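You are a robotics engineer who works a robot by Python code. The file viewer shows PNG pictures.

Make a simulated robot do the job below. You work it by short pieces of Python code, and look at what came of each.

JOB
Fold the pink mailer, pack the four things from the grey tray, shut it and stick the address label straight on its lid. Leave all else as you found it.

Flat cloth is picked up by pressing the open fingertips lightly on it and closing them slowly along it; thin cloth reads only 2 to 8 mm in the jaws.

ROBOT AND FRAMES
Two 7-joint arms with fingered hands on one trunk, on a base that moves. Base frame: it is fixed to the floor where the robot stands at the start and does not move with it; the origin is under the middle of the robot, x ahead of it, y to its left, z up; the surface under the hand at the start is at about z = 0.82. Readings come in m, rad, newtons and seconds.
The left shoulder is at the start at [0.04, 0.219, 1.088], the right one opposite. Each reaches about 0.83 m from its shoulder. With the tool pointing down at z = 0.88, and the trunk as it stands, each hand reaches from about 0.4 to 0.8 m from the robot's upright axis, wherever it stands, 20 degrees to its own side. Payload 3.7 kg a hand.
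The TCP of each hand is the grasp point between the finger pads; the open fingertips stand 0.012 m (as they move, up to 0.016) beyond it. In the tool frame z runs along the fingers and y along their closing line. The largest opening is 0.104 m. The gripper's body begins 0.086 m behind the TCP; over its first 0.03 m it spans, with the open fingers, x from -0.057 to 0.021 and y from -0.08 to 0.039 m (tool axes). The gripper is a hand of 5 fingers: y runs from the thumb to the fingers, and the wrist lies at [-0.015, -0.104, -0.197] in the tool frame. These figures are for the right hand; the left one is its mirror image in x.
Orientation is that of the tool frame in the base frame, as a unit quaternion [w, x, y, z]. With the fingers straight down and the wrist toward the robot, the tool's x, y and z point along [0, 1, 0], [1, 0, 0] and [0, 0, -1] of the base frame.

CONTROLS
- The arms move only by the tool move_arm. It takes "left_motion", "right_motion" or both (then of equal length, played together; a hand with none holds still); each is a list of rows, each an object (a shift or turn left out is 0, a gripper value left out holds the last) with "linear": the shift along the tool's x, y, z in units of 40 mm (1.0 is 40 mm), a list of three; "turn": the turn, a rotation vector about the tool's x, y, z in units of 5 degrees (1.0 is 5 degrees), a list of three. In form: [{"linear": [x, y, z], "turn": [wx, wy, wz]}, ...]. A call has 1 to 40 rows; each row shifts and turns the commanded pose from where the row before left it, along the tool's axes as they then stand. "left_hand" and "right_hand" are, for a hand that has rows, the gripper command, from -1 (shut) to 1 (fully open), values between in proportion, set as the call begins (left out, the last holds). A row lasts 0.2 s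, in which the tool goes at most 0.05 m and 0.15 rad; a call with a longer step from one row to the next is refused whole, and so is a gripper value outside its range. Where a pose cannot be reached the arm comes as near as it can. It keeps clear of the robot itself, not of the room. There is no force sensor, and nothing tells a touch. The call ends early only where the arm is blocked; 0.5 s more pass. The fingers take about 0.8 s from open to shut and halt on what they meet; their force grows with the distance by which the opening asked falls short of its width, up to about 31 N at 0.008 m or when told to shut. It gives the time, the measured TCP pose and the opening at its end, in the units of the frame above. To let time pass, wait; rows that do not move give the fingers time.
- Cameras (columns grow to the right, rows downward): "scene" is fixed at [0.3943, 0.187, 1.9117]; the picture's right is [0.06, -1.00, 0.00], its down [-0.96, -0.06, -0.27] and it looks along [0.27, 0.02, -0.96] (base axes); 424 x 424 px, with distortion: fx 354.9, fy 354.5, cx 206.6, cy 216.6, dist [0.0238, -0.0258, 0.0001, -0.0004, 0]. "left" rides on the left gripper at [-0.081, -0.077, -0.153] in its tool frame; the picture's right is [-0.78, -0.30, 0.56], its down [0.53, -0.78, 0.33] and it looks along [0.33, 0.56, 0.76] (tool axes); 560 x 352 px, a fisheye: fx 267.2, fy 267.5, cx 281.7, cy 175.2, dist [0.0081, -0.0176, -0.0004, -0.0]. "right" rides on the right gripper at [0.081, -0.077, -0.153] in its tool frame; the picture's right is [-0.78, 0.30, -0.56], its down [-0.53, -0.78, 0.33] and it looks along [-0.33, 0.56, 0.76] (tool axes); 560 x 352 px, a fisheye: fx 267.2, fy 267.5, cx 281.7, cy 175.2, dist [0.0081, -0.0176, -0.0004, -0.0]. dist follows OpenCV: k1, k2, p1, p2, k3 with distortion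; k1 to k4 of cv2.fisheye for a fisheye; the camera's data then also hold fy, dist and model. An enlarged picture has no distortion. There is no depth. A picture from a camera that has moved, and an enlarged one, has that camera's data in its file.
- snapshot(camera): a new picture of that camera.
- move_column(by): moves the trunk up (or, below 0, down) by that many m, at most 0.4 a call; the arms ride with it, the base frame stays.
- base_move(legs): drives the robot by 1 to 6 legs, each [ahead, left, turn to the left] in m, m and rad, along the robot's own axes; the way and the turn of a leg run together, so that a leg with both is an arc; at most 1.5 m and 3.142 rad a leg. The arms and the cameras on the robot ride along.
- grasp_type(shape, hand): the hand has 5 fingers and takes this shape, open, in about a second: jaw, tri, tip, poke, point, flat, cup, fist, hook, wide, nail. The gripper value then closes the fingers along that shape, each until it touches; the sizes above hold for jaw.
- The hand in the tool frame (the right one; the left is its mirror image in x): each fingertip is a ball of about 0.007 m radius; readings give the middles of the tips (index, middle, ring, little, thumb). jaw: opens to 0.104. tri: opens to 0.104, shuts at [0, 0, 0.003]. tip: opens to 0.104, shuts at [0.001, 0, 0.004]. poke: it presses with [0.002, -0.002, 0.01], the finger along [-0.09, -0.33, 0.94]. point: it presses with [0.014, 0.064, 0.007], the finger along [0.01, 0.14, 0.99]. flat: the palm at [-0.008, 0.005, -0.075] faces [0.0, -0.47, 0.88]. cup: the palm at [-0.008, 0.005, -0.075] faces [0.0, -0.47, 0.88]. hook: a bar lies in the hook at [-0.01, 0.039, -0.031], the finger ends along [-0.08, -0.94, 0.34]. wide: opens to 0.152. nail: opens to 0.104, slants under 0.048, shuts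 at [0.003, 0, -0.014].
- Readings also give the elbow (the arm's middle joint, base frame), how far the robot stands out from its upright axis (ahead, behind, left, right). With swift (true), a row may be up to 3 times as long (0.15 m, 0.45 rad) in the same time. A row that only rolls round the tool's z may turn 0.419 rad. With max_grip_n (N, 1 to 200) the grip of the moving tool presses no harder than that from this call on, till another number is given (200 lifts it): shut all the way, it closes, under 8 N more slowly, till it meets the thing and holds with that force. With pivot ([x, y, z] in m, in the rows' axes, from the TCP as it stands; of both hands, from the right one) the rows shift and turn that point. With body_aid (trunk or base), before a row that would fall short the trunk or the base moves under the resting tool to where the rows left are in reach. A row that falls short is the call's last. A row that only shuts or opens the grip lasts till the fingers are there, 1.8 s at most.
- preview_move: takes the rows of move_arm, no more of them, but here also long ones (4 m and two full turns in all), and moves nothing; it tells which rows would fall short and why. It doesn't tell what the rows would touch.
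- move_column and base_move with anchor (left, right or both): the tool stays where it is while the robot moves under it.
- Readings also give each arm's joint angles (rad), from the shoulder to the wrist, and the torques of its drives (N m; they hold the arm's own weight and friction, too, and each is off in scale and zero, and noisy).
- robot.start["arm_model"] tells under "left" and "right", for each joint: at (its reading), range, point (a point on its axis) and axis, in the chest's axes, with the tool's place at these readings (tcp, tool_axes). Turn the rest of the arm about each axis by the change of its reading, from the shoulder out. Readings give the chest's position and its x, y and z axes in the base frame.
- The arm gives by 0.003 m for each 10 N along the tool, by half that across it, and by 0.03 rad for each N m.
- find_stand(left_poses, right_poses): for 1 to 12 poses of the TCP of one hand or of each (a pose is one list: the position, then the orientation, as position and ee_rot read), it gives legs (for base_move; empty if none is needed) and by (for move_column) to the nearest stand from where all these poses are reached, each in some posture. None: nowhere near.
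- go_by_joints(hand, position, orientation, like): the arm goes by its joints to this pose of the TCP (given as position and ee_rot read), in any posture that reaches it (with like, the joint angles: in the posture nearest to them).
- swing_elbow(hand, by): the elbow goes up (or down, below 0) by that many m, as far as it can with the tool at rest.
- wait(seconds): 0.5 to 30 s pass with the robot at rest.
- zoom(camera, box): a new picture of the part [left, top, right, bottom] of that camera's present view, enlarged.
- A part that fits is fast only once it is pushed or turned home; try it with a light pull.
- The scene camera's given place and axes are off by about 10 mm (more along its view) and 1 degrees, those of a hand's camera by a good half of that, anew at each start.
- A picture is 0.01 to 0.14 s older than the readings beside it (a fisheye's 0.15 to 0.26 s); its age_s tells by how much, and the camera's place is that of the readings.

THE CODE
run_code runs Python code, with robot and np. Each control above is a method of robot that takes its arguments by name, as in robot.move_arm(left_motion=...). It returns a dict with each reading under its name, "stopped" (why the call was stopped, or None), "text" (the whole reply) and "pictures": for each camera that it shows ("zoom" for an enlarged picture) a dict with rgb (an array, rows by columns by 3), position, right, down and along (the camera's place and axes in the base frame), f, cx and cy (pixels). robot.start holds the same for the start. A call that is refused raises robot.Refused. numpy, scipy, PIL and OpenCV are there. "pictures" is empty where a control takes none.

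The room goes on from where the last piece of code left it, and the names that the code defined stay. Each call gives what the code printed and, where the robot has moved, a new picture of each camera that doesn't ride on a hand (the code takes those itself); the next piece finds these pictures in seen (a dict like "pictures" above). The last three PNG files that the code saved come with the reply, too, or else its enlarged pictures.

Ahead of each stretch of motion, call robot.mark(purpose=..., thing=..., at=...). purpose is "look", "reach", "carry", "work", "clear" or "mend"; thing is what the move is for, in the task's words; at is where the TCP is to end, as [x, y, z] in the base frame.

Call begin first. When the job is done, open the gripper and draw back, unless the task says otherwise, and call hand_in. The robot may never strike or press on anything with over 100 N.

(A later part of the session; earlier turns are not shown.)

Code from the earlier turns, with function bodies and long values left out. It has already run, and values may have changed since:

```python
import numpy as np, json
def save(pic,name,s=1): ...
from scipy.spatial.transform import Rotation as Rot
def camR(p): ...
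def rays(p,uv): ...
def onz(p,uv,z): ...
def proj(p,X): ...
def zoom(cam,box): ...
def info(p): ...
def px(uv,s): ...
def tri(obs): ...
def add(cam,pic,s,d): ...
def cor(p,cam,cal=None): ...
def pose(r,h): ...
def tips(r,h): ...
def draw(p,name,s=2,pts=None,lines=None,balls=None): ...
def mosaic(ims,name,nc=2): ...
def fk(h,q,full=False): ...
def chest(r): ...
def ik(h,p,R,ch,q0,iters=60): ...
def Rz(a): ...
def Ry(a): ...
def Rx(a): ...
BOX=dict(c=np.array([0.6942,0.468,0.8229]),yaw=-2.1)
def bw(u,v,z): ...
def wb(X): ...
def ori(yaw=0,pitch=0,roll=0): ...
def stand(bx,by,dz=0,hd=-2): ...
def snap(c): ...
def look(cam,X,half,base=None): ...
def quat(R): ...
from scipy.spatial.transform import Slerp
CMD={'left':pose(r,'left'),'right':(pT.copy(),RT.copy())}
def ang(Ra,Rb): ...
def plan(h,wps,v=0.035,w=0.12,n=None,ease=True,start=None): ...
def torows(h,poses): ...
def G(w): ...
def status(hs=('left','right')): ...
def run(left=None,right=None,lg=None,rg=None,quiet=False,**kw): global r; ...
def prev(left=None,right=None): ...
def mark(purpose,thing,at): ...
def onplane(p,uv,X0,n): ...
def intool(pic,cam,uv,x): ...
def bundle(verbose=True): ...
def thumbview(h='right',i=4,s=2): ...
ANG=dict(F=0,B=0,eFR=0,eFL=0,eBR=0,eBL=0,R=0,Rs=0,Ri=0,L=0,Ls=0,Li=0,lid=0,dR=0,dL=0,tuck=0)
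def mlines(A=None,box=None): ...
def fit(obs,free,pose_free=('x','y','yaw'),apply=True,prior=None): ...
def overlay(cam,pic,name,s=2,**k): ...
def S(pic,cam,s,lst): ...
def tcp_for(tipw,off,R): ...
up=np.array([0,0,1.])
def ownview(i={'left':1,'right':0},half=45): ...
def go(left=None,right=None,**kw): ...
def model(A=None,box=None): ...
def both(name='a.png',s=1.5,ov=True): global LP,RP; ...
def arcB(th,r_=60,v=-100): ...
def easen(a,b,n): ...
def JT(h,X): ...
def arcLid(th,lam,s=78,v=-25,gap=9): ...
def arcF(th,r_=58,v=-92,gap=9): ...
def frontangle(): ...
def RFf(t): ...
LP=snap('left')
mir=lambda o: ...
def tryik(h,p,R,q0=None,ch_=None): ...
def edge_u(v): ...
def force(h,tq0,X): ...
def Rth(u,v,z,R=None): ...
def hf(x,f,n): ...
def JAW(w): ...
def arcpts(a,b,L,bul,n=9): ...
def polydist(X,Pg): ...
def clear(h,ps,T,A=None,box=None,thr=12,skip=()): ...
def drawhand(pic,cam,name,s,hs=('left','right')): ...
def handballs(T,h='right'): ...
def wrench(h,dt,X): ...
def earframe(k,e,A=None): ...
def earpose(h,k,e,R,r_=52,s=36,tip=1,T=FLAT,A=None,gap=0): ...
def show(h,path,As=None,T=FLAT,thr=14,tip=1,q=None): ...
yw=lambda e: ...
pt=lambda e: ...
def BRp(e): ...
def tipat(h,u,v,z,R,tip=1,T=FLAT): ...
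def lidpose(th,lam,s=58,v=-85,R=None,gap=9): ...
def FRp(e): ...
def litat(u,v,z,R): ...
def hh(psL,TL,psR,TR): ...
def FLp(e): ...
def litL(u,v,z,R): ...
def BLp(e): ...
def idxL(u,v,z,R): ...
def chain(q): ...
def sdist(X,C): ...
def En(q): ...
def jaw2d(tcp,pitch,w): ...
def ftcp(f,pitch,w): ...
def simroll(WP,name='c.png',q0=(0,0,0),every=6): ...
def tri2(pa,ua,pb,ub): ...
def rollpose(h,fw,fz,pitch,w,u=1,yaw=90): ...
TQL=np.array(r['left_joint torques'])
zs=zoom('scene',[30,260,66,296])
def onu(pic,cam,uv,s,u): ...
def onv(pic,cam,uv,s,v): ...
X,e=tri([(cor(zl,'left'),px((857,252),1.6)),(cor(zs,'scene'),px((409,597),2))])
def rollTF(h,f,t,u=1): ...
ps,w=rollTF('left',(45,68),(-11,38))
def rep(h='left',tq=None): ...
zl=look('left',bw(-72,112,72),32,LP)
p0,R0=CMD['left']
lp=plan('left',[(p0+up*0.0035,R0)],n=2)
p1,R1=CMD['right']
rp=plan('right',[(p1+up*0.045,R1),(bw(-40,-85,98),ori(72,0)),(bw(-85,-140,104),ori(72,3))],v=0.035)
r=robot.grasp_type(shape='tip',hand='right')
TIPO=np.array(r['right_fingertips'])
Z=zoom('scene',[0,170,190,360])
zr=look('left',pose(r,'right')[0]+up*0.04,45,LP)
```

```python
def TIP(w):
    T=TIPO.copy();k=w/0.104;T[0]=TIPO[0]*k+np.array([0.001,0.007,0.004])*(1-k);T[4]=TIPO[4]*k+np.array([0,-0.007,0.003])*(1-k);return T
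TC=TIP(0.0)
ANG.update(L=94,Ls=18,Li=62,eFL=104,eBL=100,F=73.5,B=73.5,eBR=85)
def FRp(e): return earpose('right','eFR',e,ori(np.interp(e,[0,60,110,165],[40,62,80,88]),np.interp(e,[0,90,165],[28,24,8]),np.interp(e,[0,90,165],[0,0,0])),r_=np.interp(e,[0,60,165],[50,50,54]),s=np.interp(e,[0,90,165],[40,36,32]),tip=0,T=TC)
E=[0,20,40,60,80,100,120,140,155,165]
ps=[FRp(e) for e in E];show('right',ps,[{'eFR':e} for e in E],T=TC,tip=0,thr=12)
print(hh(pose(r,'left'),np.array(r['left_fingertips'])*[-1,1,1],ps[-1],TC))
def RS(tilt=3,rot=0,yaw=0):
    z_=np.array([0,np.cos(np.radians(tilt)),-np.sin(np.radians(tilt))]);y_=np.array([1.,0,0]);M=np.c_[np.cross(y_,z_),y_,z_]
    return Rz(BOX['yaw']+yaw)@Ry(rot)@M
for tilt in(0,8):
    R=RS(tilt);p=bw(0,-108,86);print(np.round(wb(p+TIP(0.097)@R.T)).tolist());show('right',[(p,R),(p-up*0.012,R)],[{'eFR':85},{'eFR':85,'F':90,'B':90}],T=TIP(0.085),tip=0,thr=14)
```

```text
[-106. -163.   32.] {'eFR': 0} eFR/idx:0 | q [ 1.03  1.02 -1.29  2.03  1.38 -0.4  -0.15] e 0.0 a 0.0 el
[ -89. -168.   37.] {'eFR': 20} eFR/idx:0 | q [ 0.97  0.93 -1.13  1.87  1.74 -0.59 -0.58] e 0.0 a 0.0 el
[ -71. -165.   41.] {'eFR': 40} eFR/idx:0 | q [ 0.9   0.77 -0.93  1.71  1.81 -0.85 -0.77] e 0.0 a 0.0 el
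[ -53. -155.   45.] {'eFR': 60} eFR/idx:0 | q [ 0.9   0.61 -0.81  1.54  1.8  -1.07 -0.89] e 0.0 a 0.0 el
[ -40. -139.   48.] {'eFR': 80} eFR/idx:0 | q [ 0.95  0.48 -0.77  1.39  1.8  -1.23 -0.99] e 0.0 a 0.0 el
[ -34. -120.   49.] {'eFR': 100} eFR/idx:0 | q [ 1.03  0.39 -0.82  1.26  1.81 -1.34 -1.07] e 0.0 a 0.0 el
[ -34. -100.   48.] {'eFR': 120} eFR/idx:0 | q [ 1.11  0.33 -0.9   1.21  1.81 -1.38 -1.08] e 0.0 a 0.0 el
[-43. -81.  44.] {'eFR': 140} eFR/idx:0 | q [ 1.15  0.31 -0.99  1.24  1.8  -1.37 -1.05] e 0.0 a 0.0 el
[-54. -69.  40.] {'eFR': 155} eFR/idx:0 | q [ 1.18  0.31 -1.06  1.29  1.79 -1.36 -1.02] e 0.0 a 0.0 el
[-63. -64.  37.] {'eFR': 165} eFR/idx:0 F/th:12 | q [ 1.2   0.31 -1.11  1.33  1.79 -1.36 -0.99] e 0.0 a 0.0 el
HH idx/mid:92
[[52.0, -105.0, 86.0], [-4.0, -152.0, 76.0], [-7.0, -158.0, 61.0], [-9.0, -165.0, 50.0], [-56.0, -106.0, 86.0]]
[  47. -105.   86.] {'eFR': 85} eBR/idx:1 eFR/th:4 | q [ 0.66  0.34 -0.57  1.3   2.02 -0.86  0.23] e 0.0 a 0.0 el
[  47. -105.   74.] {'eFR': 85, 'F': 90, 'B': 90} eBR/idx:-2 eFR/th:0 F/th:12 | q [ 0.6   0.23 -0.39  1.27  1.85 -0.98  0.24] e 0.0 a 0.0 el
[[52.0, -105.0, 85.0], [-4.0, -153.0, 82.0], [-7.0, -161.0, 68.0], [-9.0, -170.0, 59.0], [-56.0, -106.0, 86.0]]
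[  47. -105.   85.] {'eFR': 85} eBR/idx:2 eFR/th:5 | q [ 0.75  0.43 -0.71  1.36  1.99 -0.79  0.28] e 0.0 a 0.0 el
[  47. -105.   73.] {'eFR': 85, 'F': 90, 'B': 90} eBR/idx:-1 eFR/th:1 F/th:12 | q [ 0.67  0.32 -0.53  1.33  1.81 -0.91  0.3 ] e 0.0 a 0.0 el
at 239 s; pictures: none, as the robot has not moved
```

```python
def FRp(e): return earpose('right','eFR',e,ori(np.interp(e,[0,60,110,165],[40,62,80,88]),np.interp(e,[0,90,165],[28,24,8])),r_=np.interp(e,[0,60,165],[43,44,52]),s=np.interp(e,[0,90,165],[38,32,26]),tip=0,T=TC)
s0=FRp(0);d=Rz(BOX['yaw'])[:,0]
app=[(s0[0]-d*0.022+up*0.058,ori(52,18)),(s0[0]-d*0.02+up*0.01,s0[1])]
rp=plan('right',app,v=0.03,w=0.13)[:-1];show('right',rp,T=TC,tip=0,thr=14)
fold=[FRp(e) for e in(0,20,40,60,80,100,120,140,155,165)]
rp+=plan('right',fold,v=0.02,w=0.11,start=rp[-1])
mark('work','front right ear of the pink mailer',rp[-1][0])
go(right=rp,rg=-1)
print(np.round(wb(tips(r,'right')),1).tolist());rep()
ANG['eFR']=158
Z=zoom('scene',[0,170,190,360]);overlay('scene',Z,'b.png',2);both('a.png',2)
```

```text
[ -94. -137.  100.] {}  | q [ 1.37  0.65 -1.21  1.66  1.83 -1.21 -0.61] e 0.0 a 0.0 el
[-114. -146.   98.] {}  | q [ 1.26  0.75 -1.11  1.81  1.77 -1.14 -0.51] e 0.0 a 0.0 el
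[-128. -152.   93.] {}  | q [ 1.15  0.85 -1.03  1.93  1.71 -1.05 -0.43] e 0.0 a 0.0 el
[-134. -155.   87.] {}  | q [ 1.04  0.91 -0.97  2.02  1.64 -0.94 -0.35] e 0.0 a 0.0 el
[-133. -156.   75.] {}  | q [ 0.92  0.96 -0.94  2.08  1.53 -0.81 -0.27] e 0.0 a 0.0 el
[-131. -156.   52.] {}  | q [ 0.79  0.99 -0.93  2.12  1.38 -0.65 -0.19] e 0.0 a 0.0 el
t 243.4
left box [ -9.1 100.9  76.2] err mm [ 0.9 -0.2 16.9] deg [-1.7 -1.8  0.1] w 0.0485 q [ 0.48  0.99 -0.34  1.78  2.03 -1.05 -0.99] tq [-2.94, 4.49, -3.24, -1.29, -3.07, -1.79, -0.29]
right box [-58.2 -74.2  35.4] err mm [ 2.7 -1.2  1.3] deg [-0.2 -0.2 -0.4] w 0.0111 q [ 1.34  0.37 -1.35  1.32  1.99 -1.2  -1.05] tq [14.32, -1.97, 4.52, 2.84, 1.39, -0.64, 0.3]
[[-57.3, -56.4, 34.6], [-49.7, -83.6, 92.8], [-34.0, -88.7, 99.5], [-21.5, -90.5, 104.0], [-58.7, -60.6, 42.0]]
tips u,w,z [[-16.0, 45.6, 89.6], [0.2, 45.6, 90.8], [18.7, 42.8, 94.2], [33.0, 38.7, 105.0], [-8.1, -10.2, 56.7]]
wrench [ -0.16   0.05 -25.02  -1.08  -0.28   0.4 ]
at 243 s; pictures: scene, b.png, a.png
```

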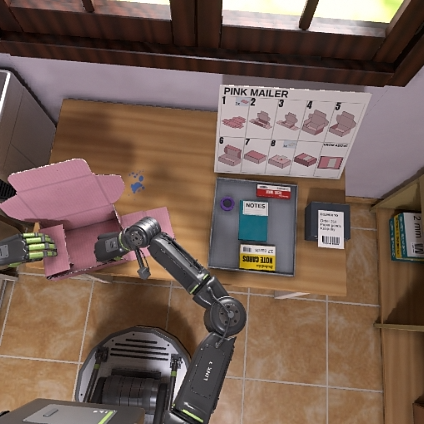

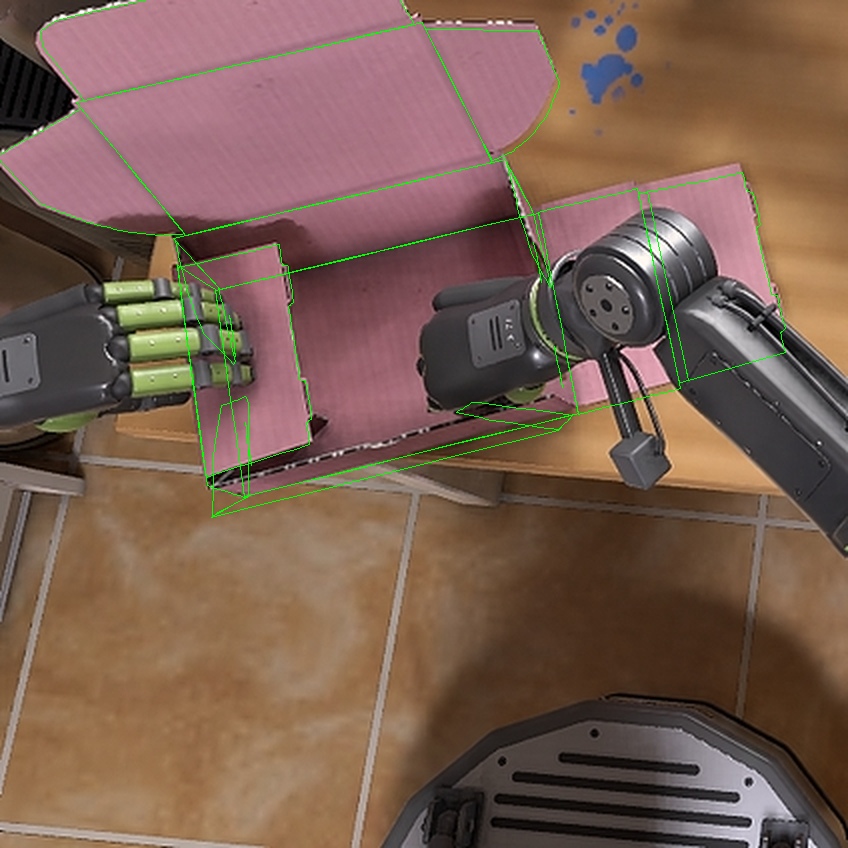

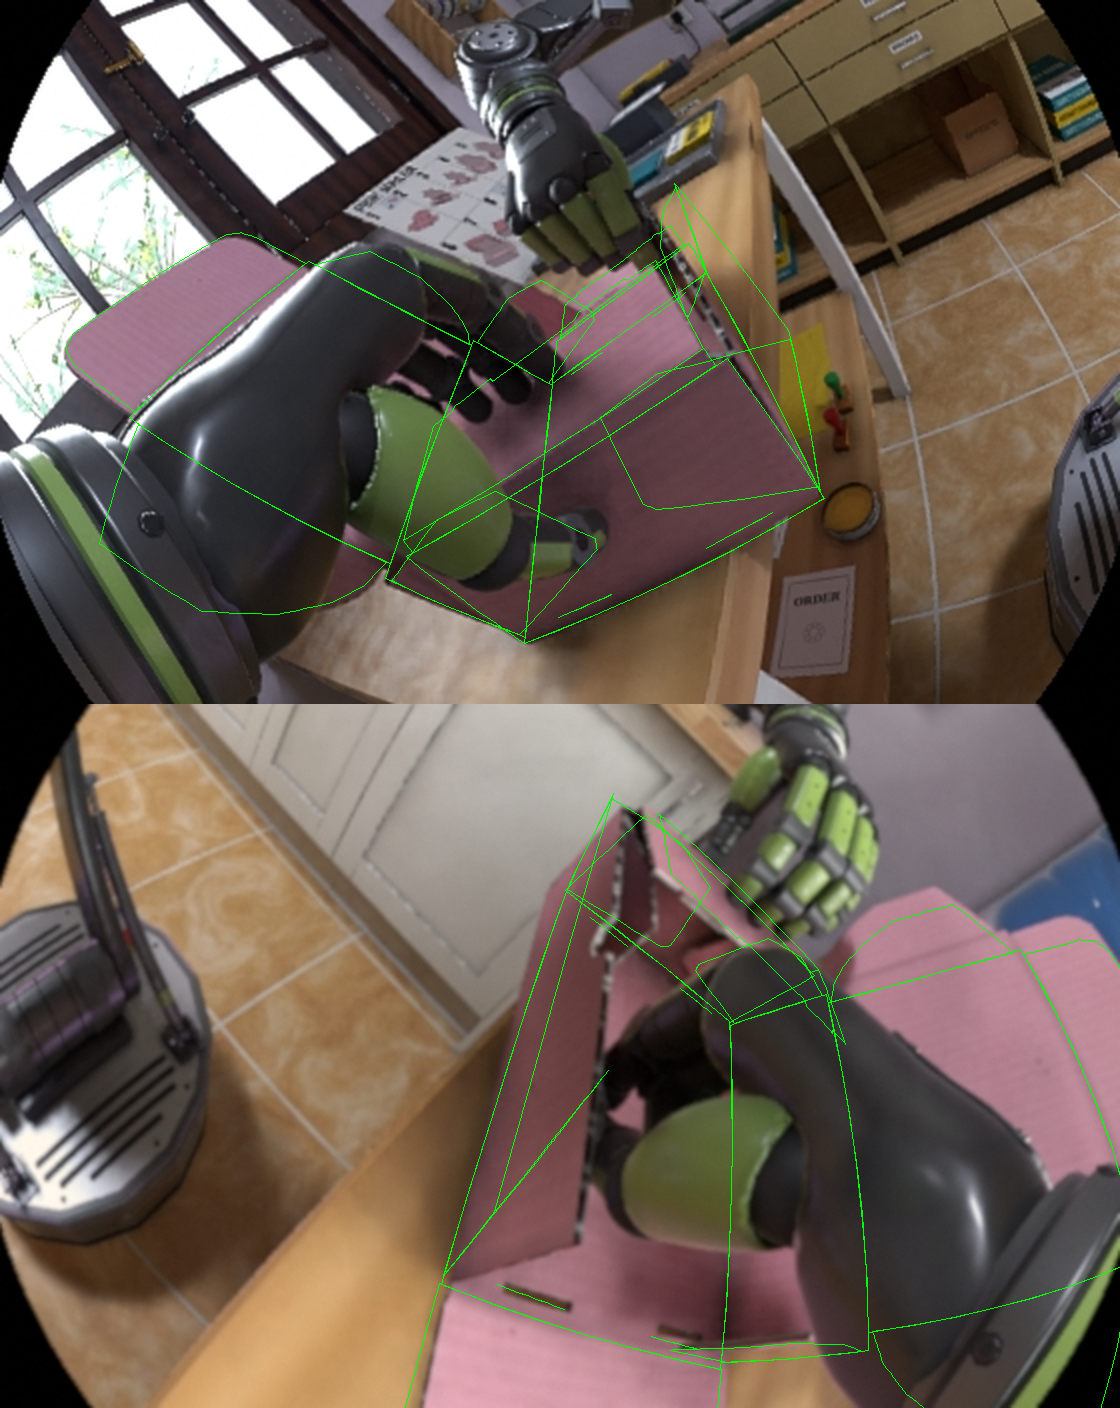

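```python
obs=S(Z,'scene',2,[((740,164),'Ri',10),((634,183),'R',2),((538,25),'dR',5),((505,155),'B',1),((176,235),'B',2),((207,484),'F',2)])+S(RP,'right',2,[((503,581),'slotRn',0),((570,603),'slotRn',1),((578,540),'F',1),((443,578),'F',0)])+S(LP,'left',2,[((822,497),'L',0),((526,643),'L',3)])
fit(obs,['B','F','lid'],pose_free=('x','y','yaw'))
ANG['eFR']=92
out=[FRp(e) for e in(140,115,92)]
R2=RS(5)
rp=plan('right',out+[(bw(-18,-140,72),ori(70,32))],v=0.03,w=0.13)
mid=Slerp([0,1],Rot.from_matrix([ori(70,32),R2]))(0.55).as_matrix()
rp2=plan('right',[(bw(-8,-140,98),mid),(bw(-2,-122,100),R2)],v=0.03,w=0.135,start=rp[-1])
show('right',rp2,T=TIP(0.09),tip=0,thr=16)
mark('reach','right ears of the pink mailer',rp2[-1][0])
go(right=rp)
go(right=rp2,rg=G(0.088))
print(np.round(wb(tips(r,'right')),1).tolist(),r['right_elbow']);rep()
Z=zoom('scene',[0,170,190,360]);overlay('scene',Z,'b.png',2);both('a.png',2)
```

```text
{'B': 72.2, 'F': 89.2, 'lid': -1.9} {'c': array([0.579 , 0.5565, 0.8233]), 'yaw': np.float64(18.147929640896564)} rms 1.81
[  -1. -100.   97.] {}  | q [ 1.01  0.43 -0.78  1.22  1.97 -1.22 -1.1 ] e 0.0 a 0.0 el
[   2. -102.  101.] {}  | q [ 0.96  0.38 -0.65  1.2   1.88 -1.29 -1.03] e 0.0 a 0.0 el
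[   7. -105.  106.] {}  | q [ 0.95  0.34 -0.59  1.17  1.85 -1.32 -0.95] e 0.0 a 0.0 el
[  12. -108.  111.] {}  | q [ 0.93  0.32 -0.54  1.14  1.84 -1.33 -0.85] e 0.0 a 0.0 el
[  17. -111.  115.] {}  | q [ 0.92  0.3  -0.51  1.12  1.84 -1.34 -0.76] e 0.0 a 0.0 el
[  22. -113.  117.] {}  | q [ 0.9   0.29 -0.47  1.11  1.83 -1.33 -0.66] e 0.0 a 0.0 el
[  27. -116.  119.] {}  | q [ 0.88  0.28 -0.44  1.11  1.83 -1.32 -0.56] e 0.0 a 0.0 el
[  30. -119.  119.] {}  | q [ 0.86  0.27 -0.41  1.12  1.82 -1.31 -0.46] e 0.0 a 0.0 el
[  33. -121.  117.] {}  | q [ 0.83  0.26 -0.38  1.13  1.81 -1.29 -0.35] e 0.0 a 0.0 el
[  36. -123.  115.] {}  | q [ 0.8   0.26 -0.36  1.16  1.8  -1.26 -0.24] e 0.0 a 0.0 el
[  39. -123.  113.] {}  | q [ 0.77  0.25 -0.34  1.18  1.78 -1.23 -0.12] e 0.0 a 0.0 el
[  42. -123.  110.] {}  | q [ 0.73  0.25 -0.33  1.22  1.77 -1.19 -0.  ] e 0.0 a 0.0 el
[  44. -122.  106.] {}  | q [ 0.7   0.24 -0.32  1.26  1.75 -1.15  0.12] e 0.0 a 0.0 el
[  46. -121.  103.] {}  | q [ 0.67  0.24 -0.32  1.29  1.73 -1.11  0.23] e 0.0 a 0.0 el
[  47. -119.  101.] {} eBR/idxT:16 | q [ 0.65  0.24 -0.32  1.31  1.71 -1.09  0.31] e 0.0 a 0.0 el
[  47. -119.  100.] {} eBR/idxT:15 | q [ 0.64  0.24 -0.32  1.33  1.71 -1.07  0.35] e 0.0 a 0.0 el
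t 245.1
left box [-12.1 100.8  74.7] err mm [-1.4 -0.8 15.4] deg [-1.7 -1.9 -0. ] w 0.0493 q [ 0.47  0.99 -0.34  1.78  2.03 -1.05 -1.  ] tq [-2.21, 5.07, -3.16, -0.94, -3.22, -1.58, -0.27]
right box [ -15.7 -138.5   71.1] err mm [ 2.3  1.5 -0.9] deg [ 0.2  0.1 -0.1] w 0.0 q [ 1.14  0.52 -1.09  1.24  2.22 -1.07 -1.22] tq [15.88, 1.79, 6.18, 2.25, 0.8, 0.41, 0.15]
t 248.8
left box [-10.9  99.6  74.3] err mm [-0.2 -2.  15. ] deg [-1.7 -1.9 -0. ] w 0.0479 q [ 0.48  0.99 -0.34  1.78  2.03 -1.05 -0.99] tq [-2.62, 5.5, -3.16, -0.88, -3.27, -1.92, -0.28]
right box [  -2.1 -122.3  101.1] err mm [-0.1 -0.3  1.1] deg [-0.3 -0.1  0.2] w 0.0891 q [ 0.94  0.57 -1.04  1.34  2.47 -0.66  0.06] tq [15.73, 1.83, 5.69, 2.51, 0.5, 0.06, 0.1]
[[48.5, -118.5, 101.1], [-5.0, -170.2, 96.7], [-9.2, -180.4, 81.6], [-10.2, -187.3, 72.1], [-54.7, -120.2, 100.0]] [0.3264, 0.0708, 0.9359]
tips u,w,z [[-16.9, 45.6, 88.0], [-0.1, 46.4, 87.8], [16.6, 44.4, 92.3], [30.9, 40.4, 103.2], [-9.6, -9.0, 54.8]]
wrench [ -2.94   1.43 -23.57  -0.59  -0.62   1.07]
at 249 s; pictures: scene, b.png, a.png
```

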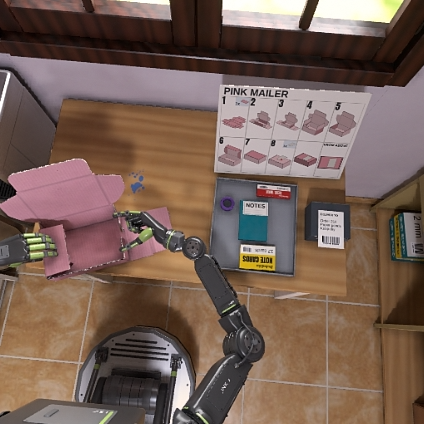

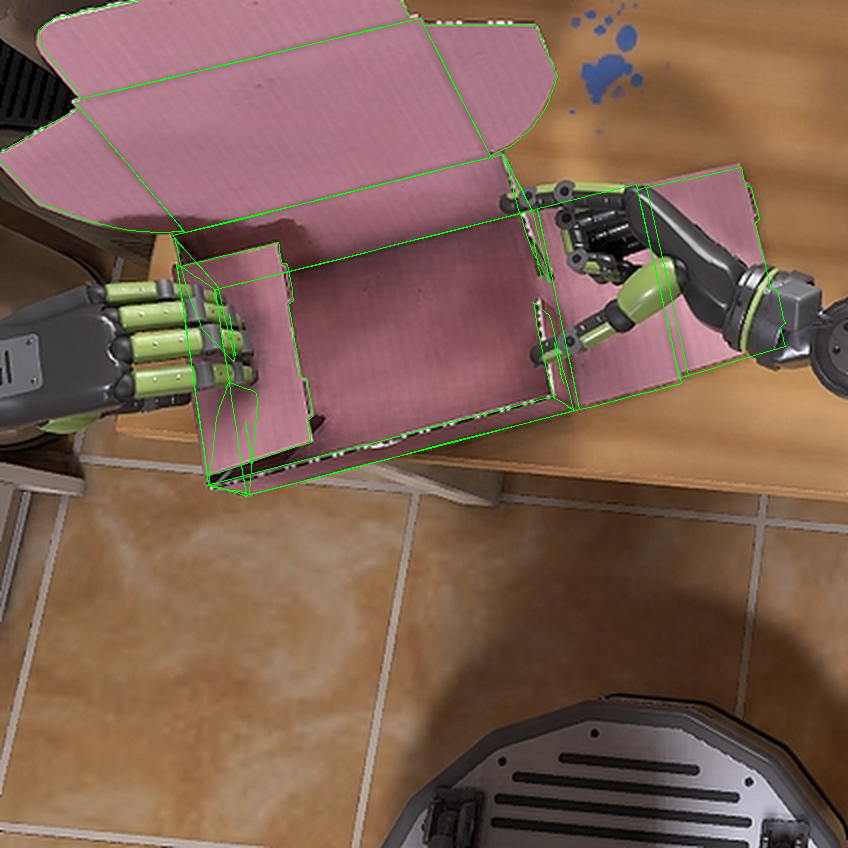

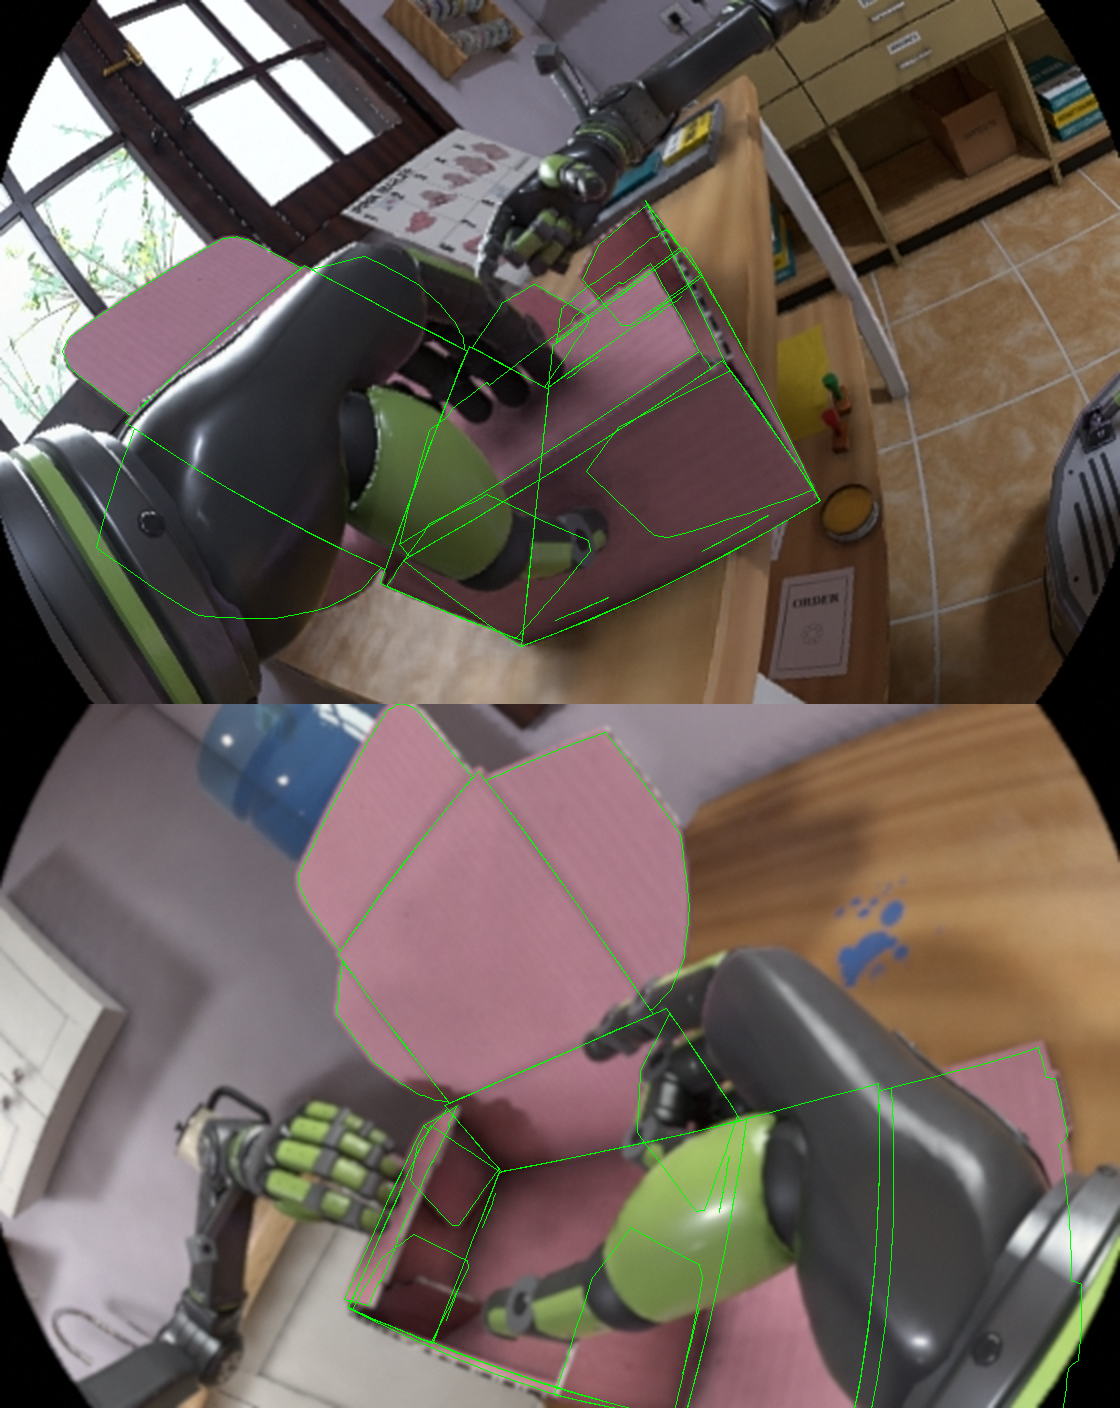

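```python
def twoear(uT,zT,uI,zI,v=-107,tilt=5):
    D=np.hypot(uI-uT,zI-zT);w=(D-14)/100.7*0.104;R=RS(tilt,rot=-np.degrees(np.arctan2(zI-zT,uI-uT)));T=TIP(w)
    return (tcp_for(bw((uI+uT)/2,v,(zI+zT)/2),(T[0]+T[4])/2,R),R),w
ps,w=twoear(-35,71.5,55,80);print(w,np.round(wb(ps[0]+TIP(w)@ps[1].T)).tolist())
TQR=np.array(r['right_joint torques'])
rp=plan('right',[(ps[0]+up*0.014,ps[1]),ps],v=0.01)
mark('work','right ears of the pink mailer',ps[0])
go(right=rp,rg=G(w))
print(np.round(wb(tips(r,'right')),1).tolist(),wrench('right',np.array(r['right_joint torques'])-TQR,pose(r,'right')[0]))
both('a.png',1.5)
zl=look('left',bw(10,-113,65),50,LP);overlay('left',zl,'c.png',1.6)
zs=zoom('scene',[100,195,165,260]);overlay('scene',zs,'b.png',2)
```

```text
0.07890418837903644 [[55.0, -107.0, 80.0], [8.0, -154.0, 70.0], [7.0, -162.0, 55.0], [6.0, -170.0, 45.0], [-35.0, -107.0, 72.0]]
t 250.2
left box [-10.9  99.8  74.3] err mm [-0.2 -1.8 15. ] deg [-1.7 -1.9 -0. ] w 0.0483 q [ 0.48  0.99 -0.34  1.78  2.03 -1.05 -0.99] tq [-2.29, 5.63, -3.2, -1.13, -3.27, -2.02, -0.25]
right box [  11.6 -108.2   76.3] err mm [0.2 1.6 0.3] deg [ 0.   0.2 -0. ] w 0.0791 q [ 0.86  0.46 -0.96  1.22  2.47 -0.71 -0.13] tq [14.84, 2.31, 4.1, 3.2, 0.13, -0.01, -0.03]
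[[57.6, -104.8, 80.6], [8.9, -156.0, 71.3], [7.1, -165.0, 55.6], [5.9, -173.0, 46.2], [-35.4, -105.3, 73.8]] [-6.94  2.28  0.54 -0.55  0.3  -1.54]
at 250 s; pictures: scene, a.png, c.png, b.png
```

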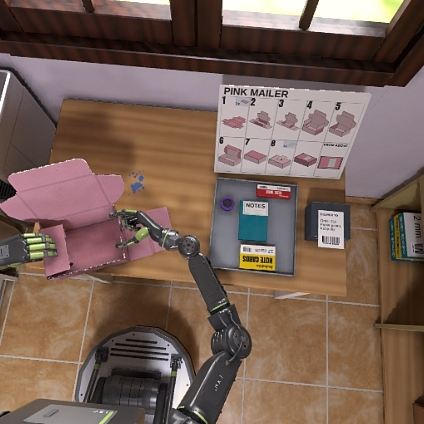

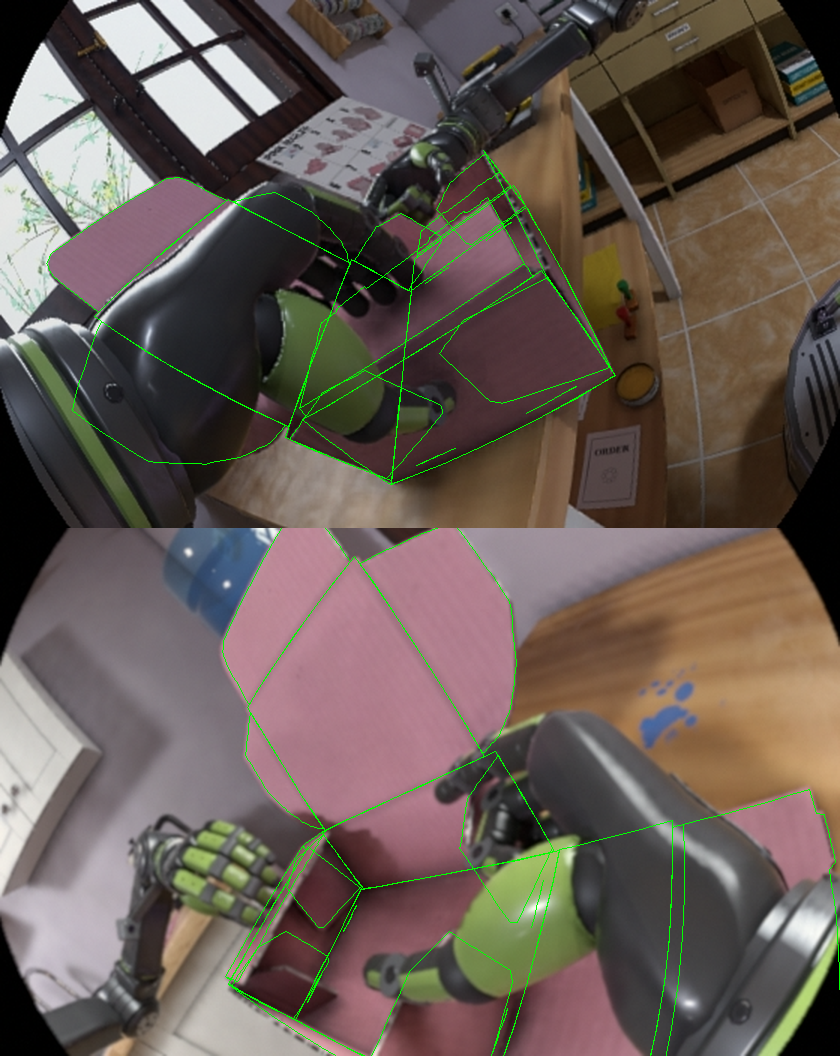

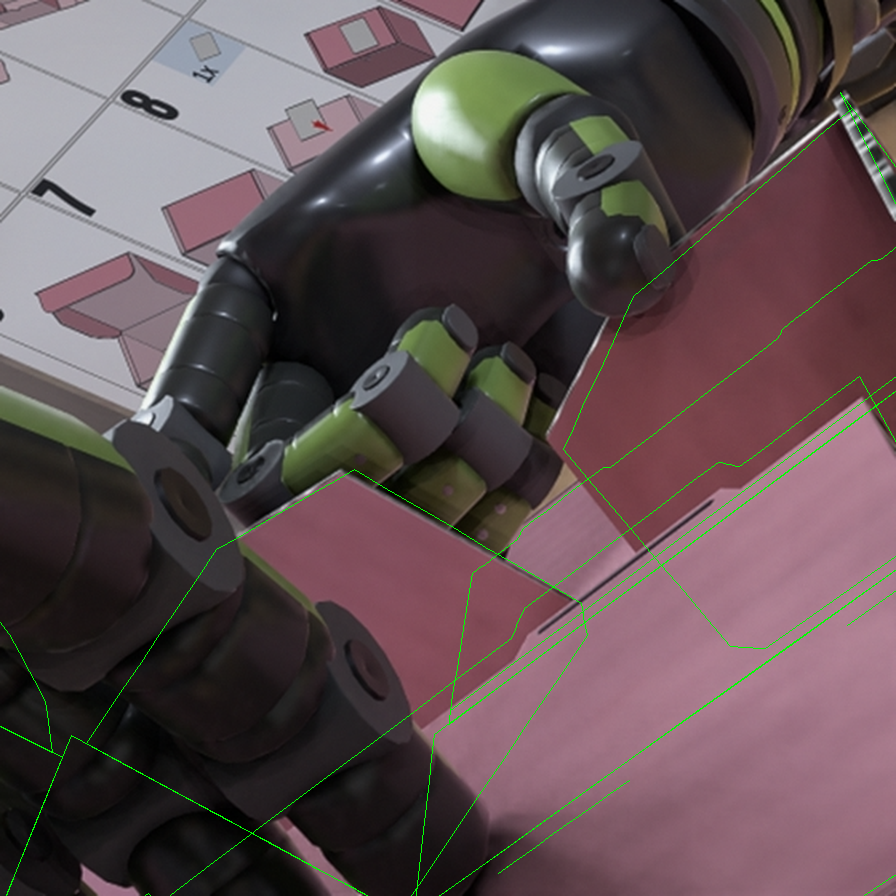

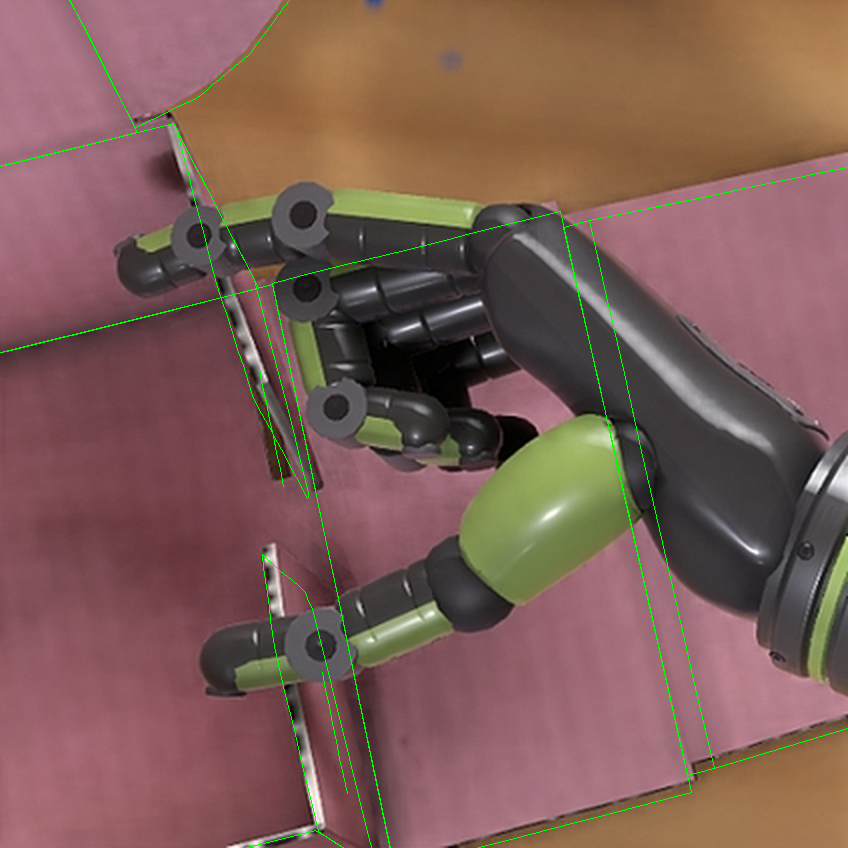

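```python
ps,w=twoear(-35,66,55,72.5)
rp=plan('right',[ps],n=3)
W=48
lp=[CMD['left']]*2+plan('left',[rollpose('left',42,92,30,W),rollpose('left',24,105,38,W),rollpose('left',2,118,45,W),rollpose('left',-12,128,48,W)],v=0.012,w=0.07)
mark('mend','left inner wall of the pink mailer',lp[-1][0])
go(left=lp,right=rp)
print(np.round(wb(tips(r,'right')),1).tolist(),wrench('right',np.array(r['right_joint torques'])-TQR,pose(r,'right')[0]))
ANG.update(L=75,Ls=15,Li=25,eFL=88,eBL=88)
both('a.png',2)
Z=zoom('scene',[0,170,190,360]);overlay('scene',Z,'b.png',2)
```

```text
t 253.6
left box [-12.3 150.7 105.9] err mm [-2.3 -2.  -1.7] deg [ 0.6  0.2 -0.2] w 0.0473 q [ 0.22  1.   -0.04  1.71  2.35 -1.13 -1.24] tq [9.65, 7.14, 3.94, 2.25, 0.77, 0.5, -0.05]
right box [  14.9 -110.2   73. ] err mm [ 3.5 -0.5  3.6] deg [-0.1 -0.3 -0.2] w 0.079 q [ 0.87  0.47 -0.96  1.22  2.47 -0.7  -0.11] tq [11.14, 2.44, 1.99, 1.73, -0.65, -0.17, -0.07]
[[58.5, -104.4, 78.2], [12.5, -159.5, 68.4], [9.4, -169.5, 53.0], [9.0, -176.3, 42.4], [-29.2, -106.0, 72.5]] [-6.29  2.87 -6.2  -0.14  0.19 -1.32]
at 254 s; pictures: scene, a.png, b.png
```

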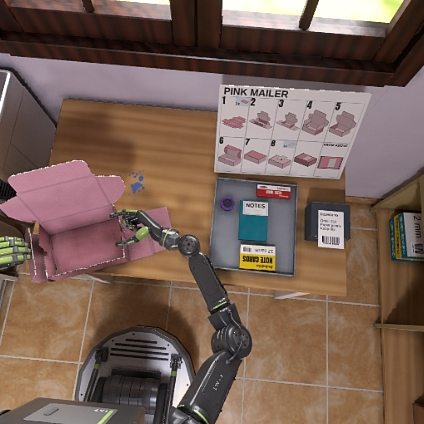

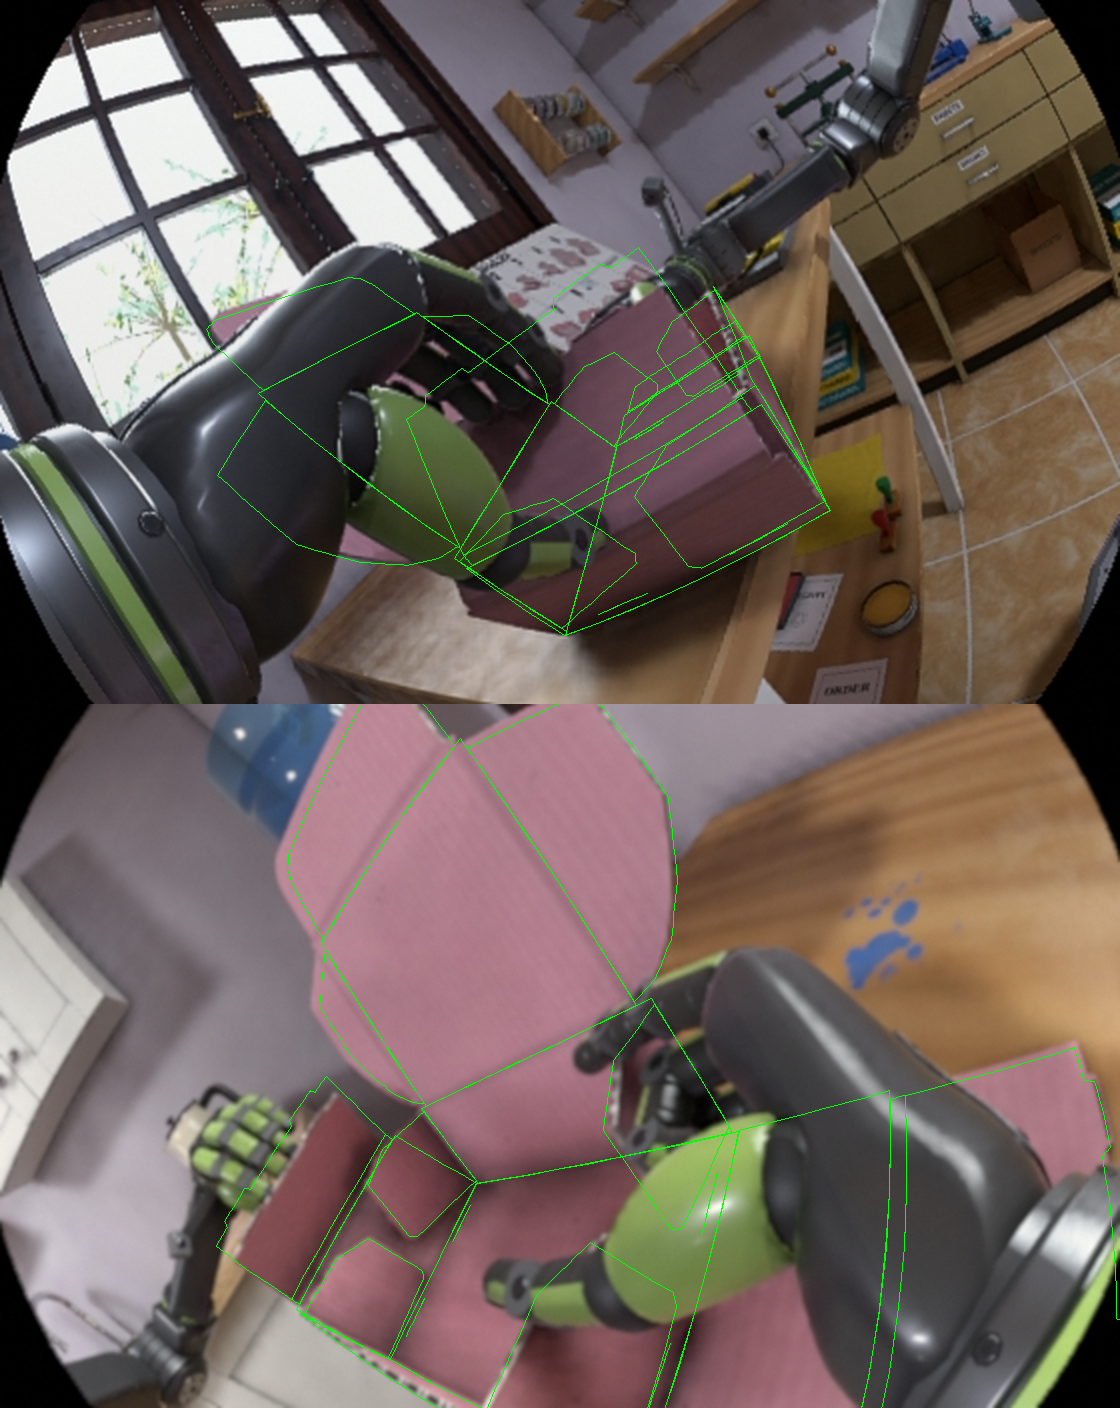

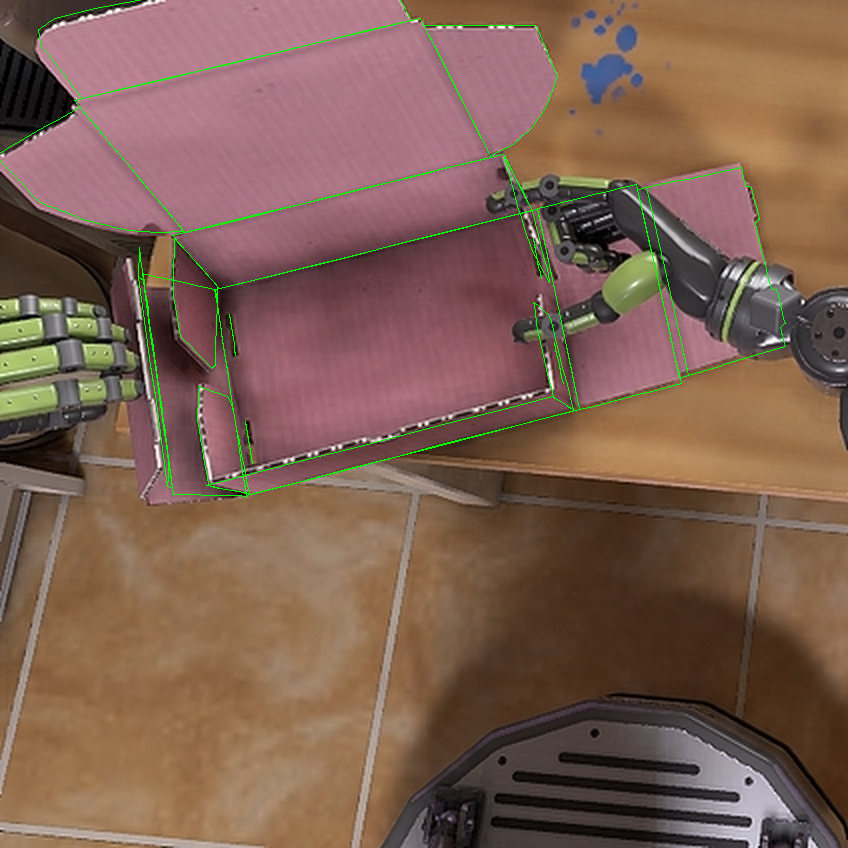

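```python
import inspect
print(BOX, ANG)
status()
```

```text
{'c': array([0.579 , 0.5565, 0.8233]), 'yaw': np.float64(18.147929640896564)} {'F': np.float64(89.23628827732288), 'B': np.float64(72.21857108357686), 'eFR': 92, 'eFL': 88, 'eBR': 85, 'eBL': 88, 'R': 0, 'Rs': 0, 'Ri': 0, 'L': 75, 'Ls': 15, 'Li': 25, 'lid': np.float64(-1.9278540928035683), 'dR': 0, 'dL': 0, 'tuck': 0}
left box [-12.3 150.7 105.9] err mm [-2.3 -2.  -1.7] deg [ 0.6  0.2 -0.2] w 0.0473 q [ 0.22  1.   -0.04  1.71  2.35 -1.13 -1.24] tq [9.65, 7.14, 3.94, 2.25, 0.77, 0.5, -0.05]
right box [  14.9 -110.2   73. ] err mm [ 3.5 -0.5  3.6] deg [-0.1 -0.3 -0.2] w 0.079 q [ 0.87  0.47 -0.96  1.22  2.47 -0.7  -0.11] tq [11.14, 2.44, 1.99, 1.73, -0.65, -0.17, -0.07]
at 254 s; pictures: none, as the robot has not moved
```

```python
both('a.png',1.5,False)
z=zoom('scene',[0,170,190,360]);draw(cor(z,'scene'),'b.png',1)
print(z['rgb'].shape)
```

```text
(424, 424, 3)
at 254 s; pictures: a.png, b.png
```

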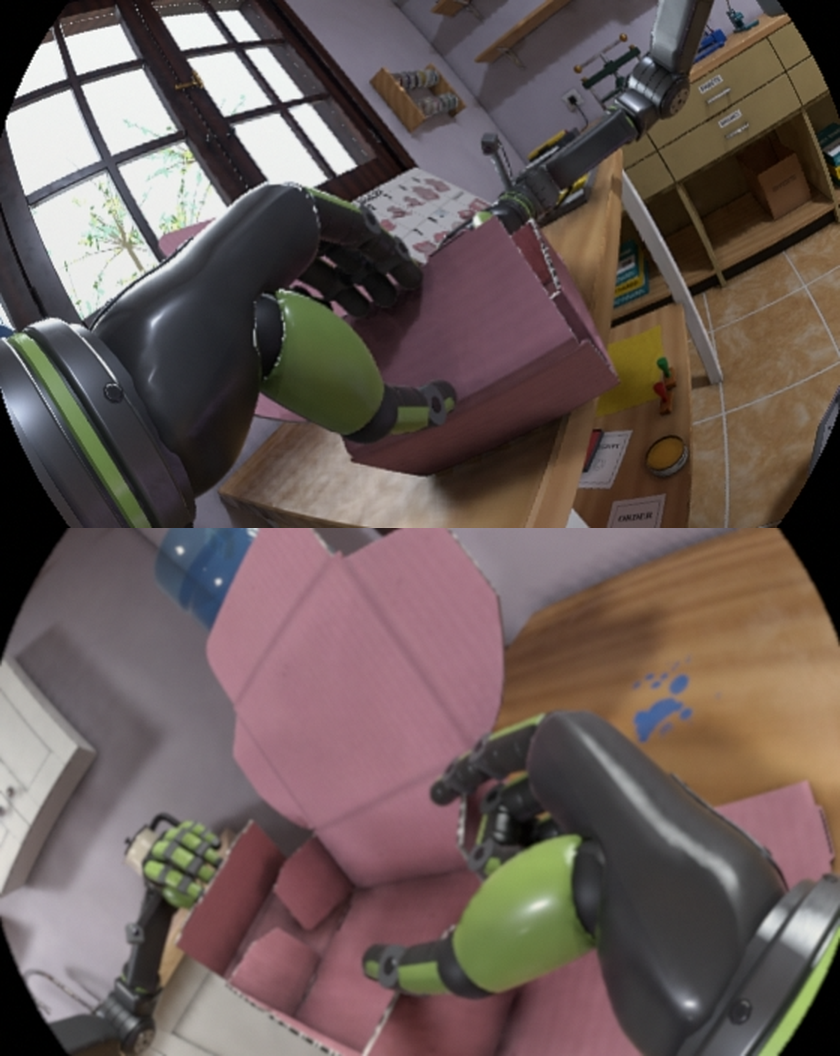

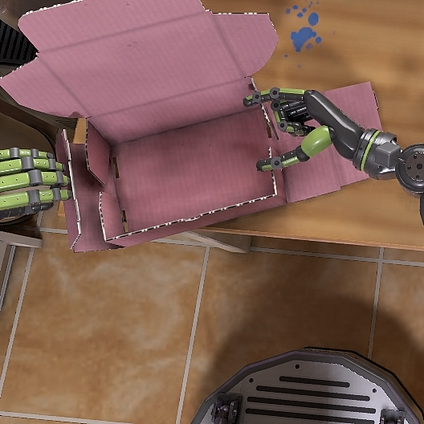

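```python
ps,w=twoear(-35,66,46,70)
mark('work','pink mailer: draw the back wall upright',ps[0])
go(right=plan('right',[ps],n=3),rg=G(w))
print(np.round(wb(tips(r,'right')),1).tolist())
both('a.png',1.5,True)
```

```text
t 254.7
left box [-12.7 152.2 105.6] err mm [-2.7 -0.5 -2. ] deg [ 0.6  0.1 -0.1] w 0.0474 q [ 0.21  1.   -0.04  1.71  2.35 -1.13 -1.24] tq [9.42, 6.51, 3.87, 2.2, 0.83, 0.46, -0.13]
right box [   7.8 -109.5   71.4] err mm [1.1 0.4 3.3] deg [ 0.1 -0.5 -0.1] w 0.0747 q [ 0.86  0.48 -0.97  1.24  2.46 -0.7  -0.09] tq [12.02, 2.61, 3.33, 1.04, -0.23, 0.21, 0.19]
[[64.2, -108.6, 76.7], [3.2, -158.4, 66.5], [1.7, -167.6, 51.0], [1.7, -174.8, 39.2], [-36.7, -106.4, 68.6]]
at 255 s; pictures: scene, a.png
```

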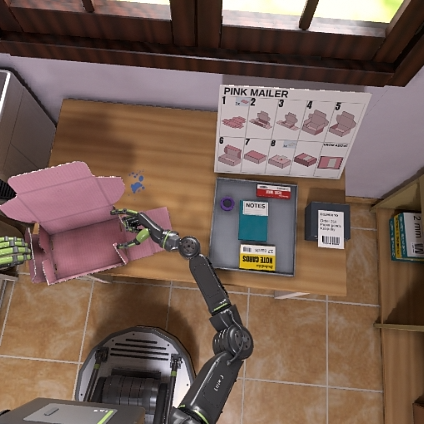

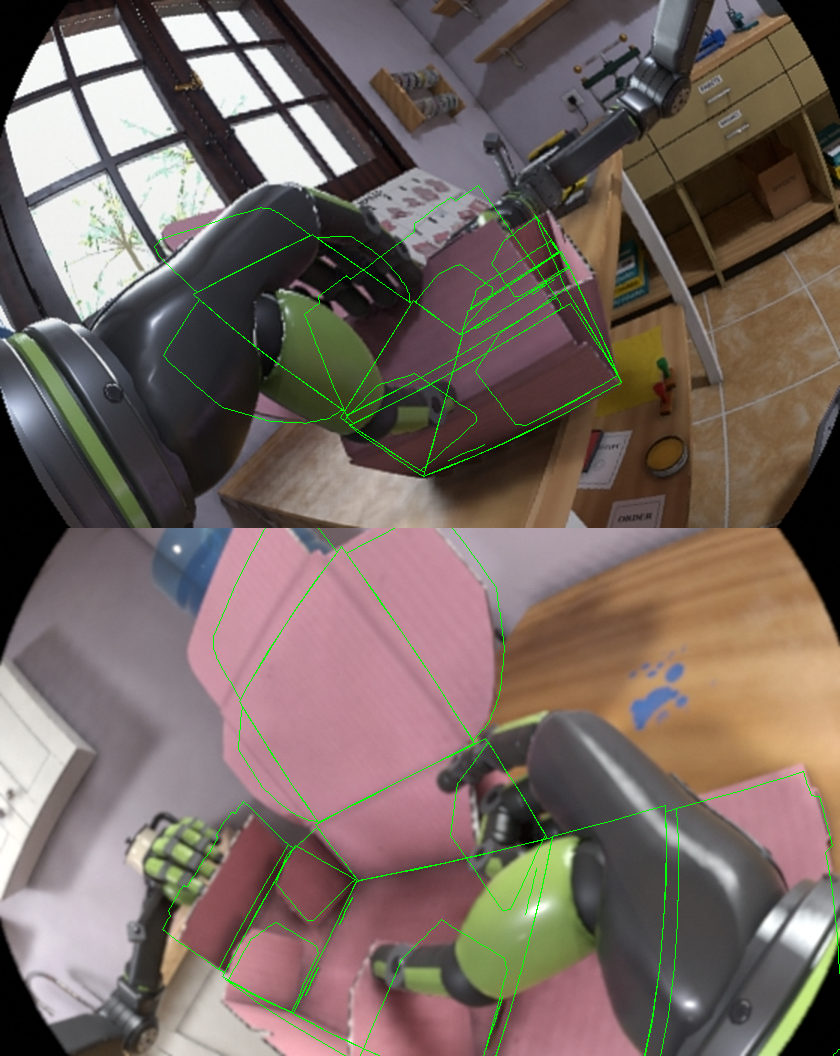

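```python
print(r['text'])
print(w)
both('a.png',1.5,False)
z=zoom('scene',[70,190,170,290]);draw(cor(z,'scene'),'b.png',2)
z2=zoom('right',[180,100,430,350]);draw(cor(z2,'right'),'c.png',2)
```

```text
time_s: 254.7
left_position: [0.5195, 0.6972, 0.9289]
left_ee_rot: [0.397, 0.905, 0.143, 0.064]
left_grip_width: 0.0474
left_shape: jaw
left_fingertips: [[-0.0054, 0.0313, 0.0033], [0.011, 0.0312, 0.0038], [0.0281, 0.0319, -0.0005], [0.0426, 0.034, -0.0116], [0.0006, -0.0327, 0.0025]]
left_joint angles: [0.213, 0.995, -0.035, 1.71, 2.354, -1.129, -1.236]
left_joint torques: [9.42, 6.51, 3.87, 2.2, 0.83, 0.46, -0.13]
left_elbow: [0.1811, 0.9391, 0.9248]
right_position: [0.6205, 0.4549, 0.8947]
right_ee_rot: [-0.533, 0.417, 0.608, 0.414]
right_grip_width: 0.0747
right_shape: tip
right_fingertips: [[0.002, 0.0566, 0.0008], [-0.0089, -0.0048, -0.0483], [-0.0251, -0.0072, -0.0561], [-0.0374, -0.0078, -0.0623], [0.0001, -0.0446, 0.003]]
right_joint angles: [0.859, 0.482, -0.97, 1.243, 2.464, -0.696, -0.093]
right_joint torques: [12.02, 2.61, 3.33, 1.04, -0.23, 0.21, 0.19]
right_elbow: [0.3248, 0.0983, 0.9065]
right joints allow a turn about the tool's z of: [1.92, -0.873]
trunk travel left (down, up): [-0.325, 0.146]
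robot x, y, heading: [0.0698, 0.4571, -0.026]
stands out: [0.622, 0.387, 0.555, 0.43]
chest position: [0.0704, 0.4586, 1.0892]
chest axes: [[0.9994, -0.0334, -0.0004], [0.0334, 0.9994, -0.0009], [0.0004, 0.0009, 1.0]]
0.069297570509863
at 255 s; pictures: a.png, b.png, c.png
```

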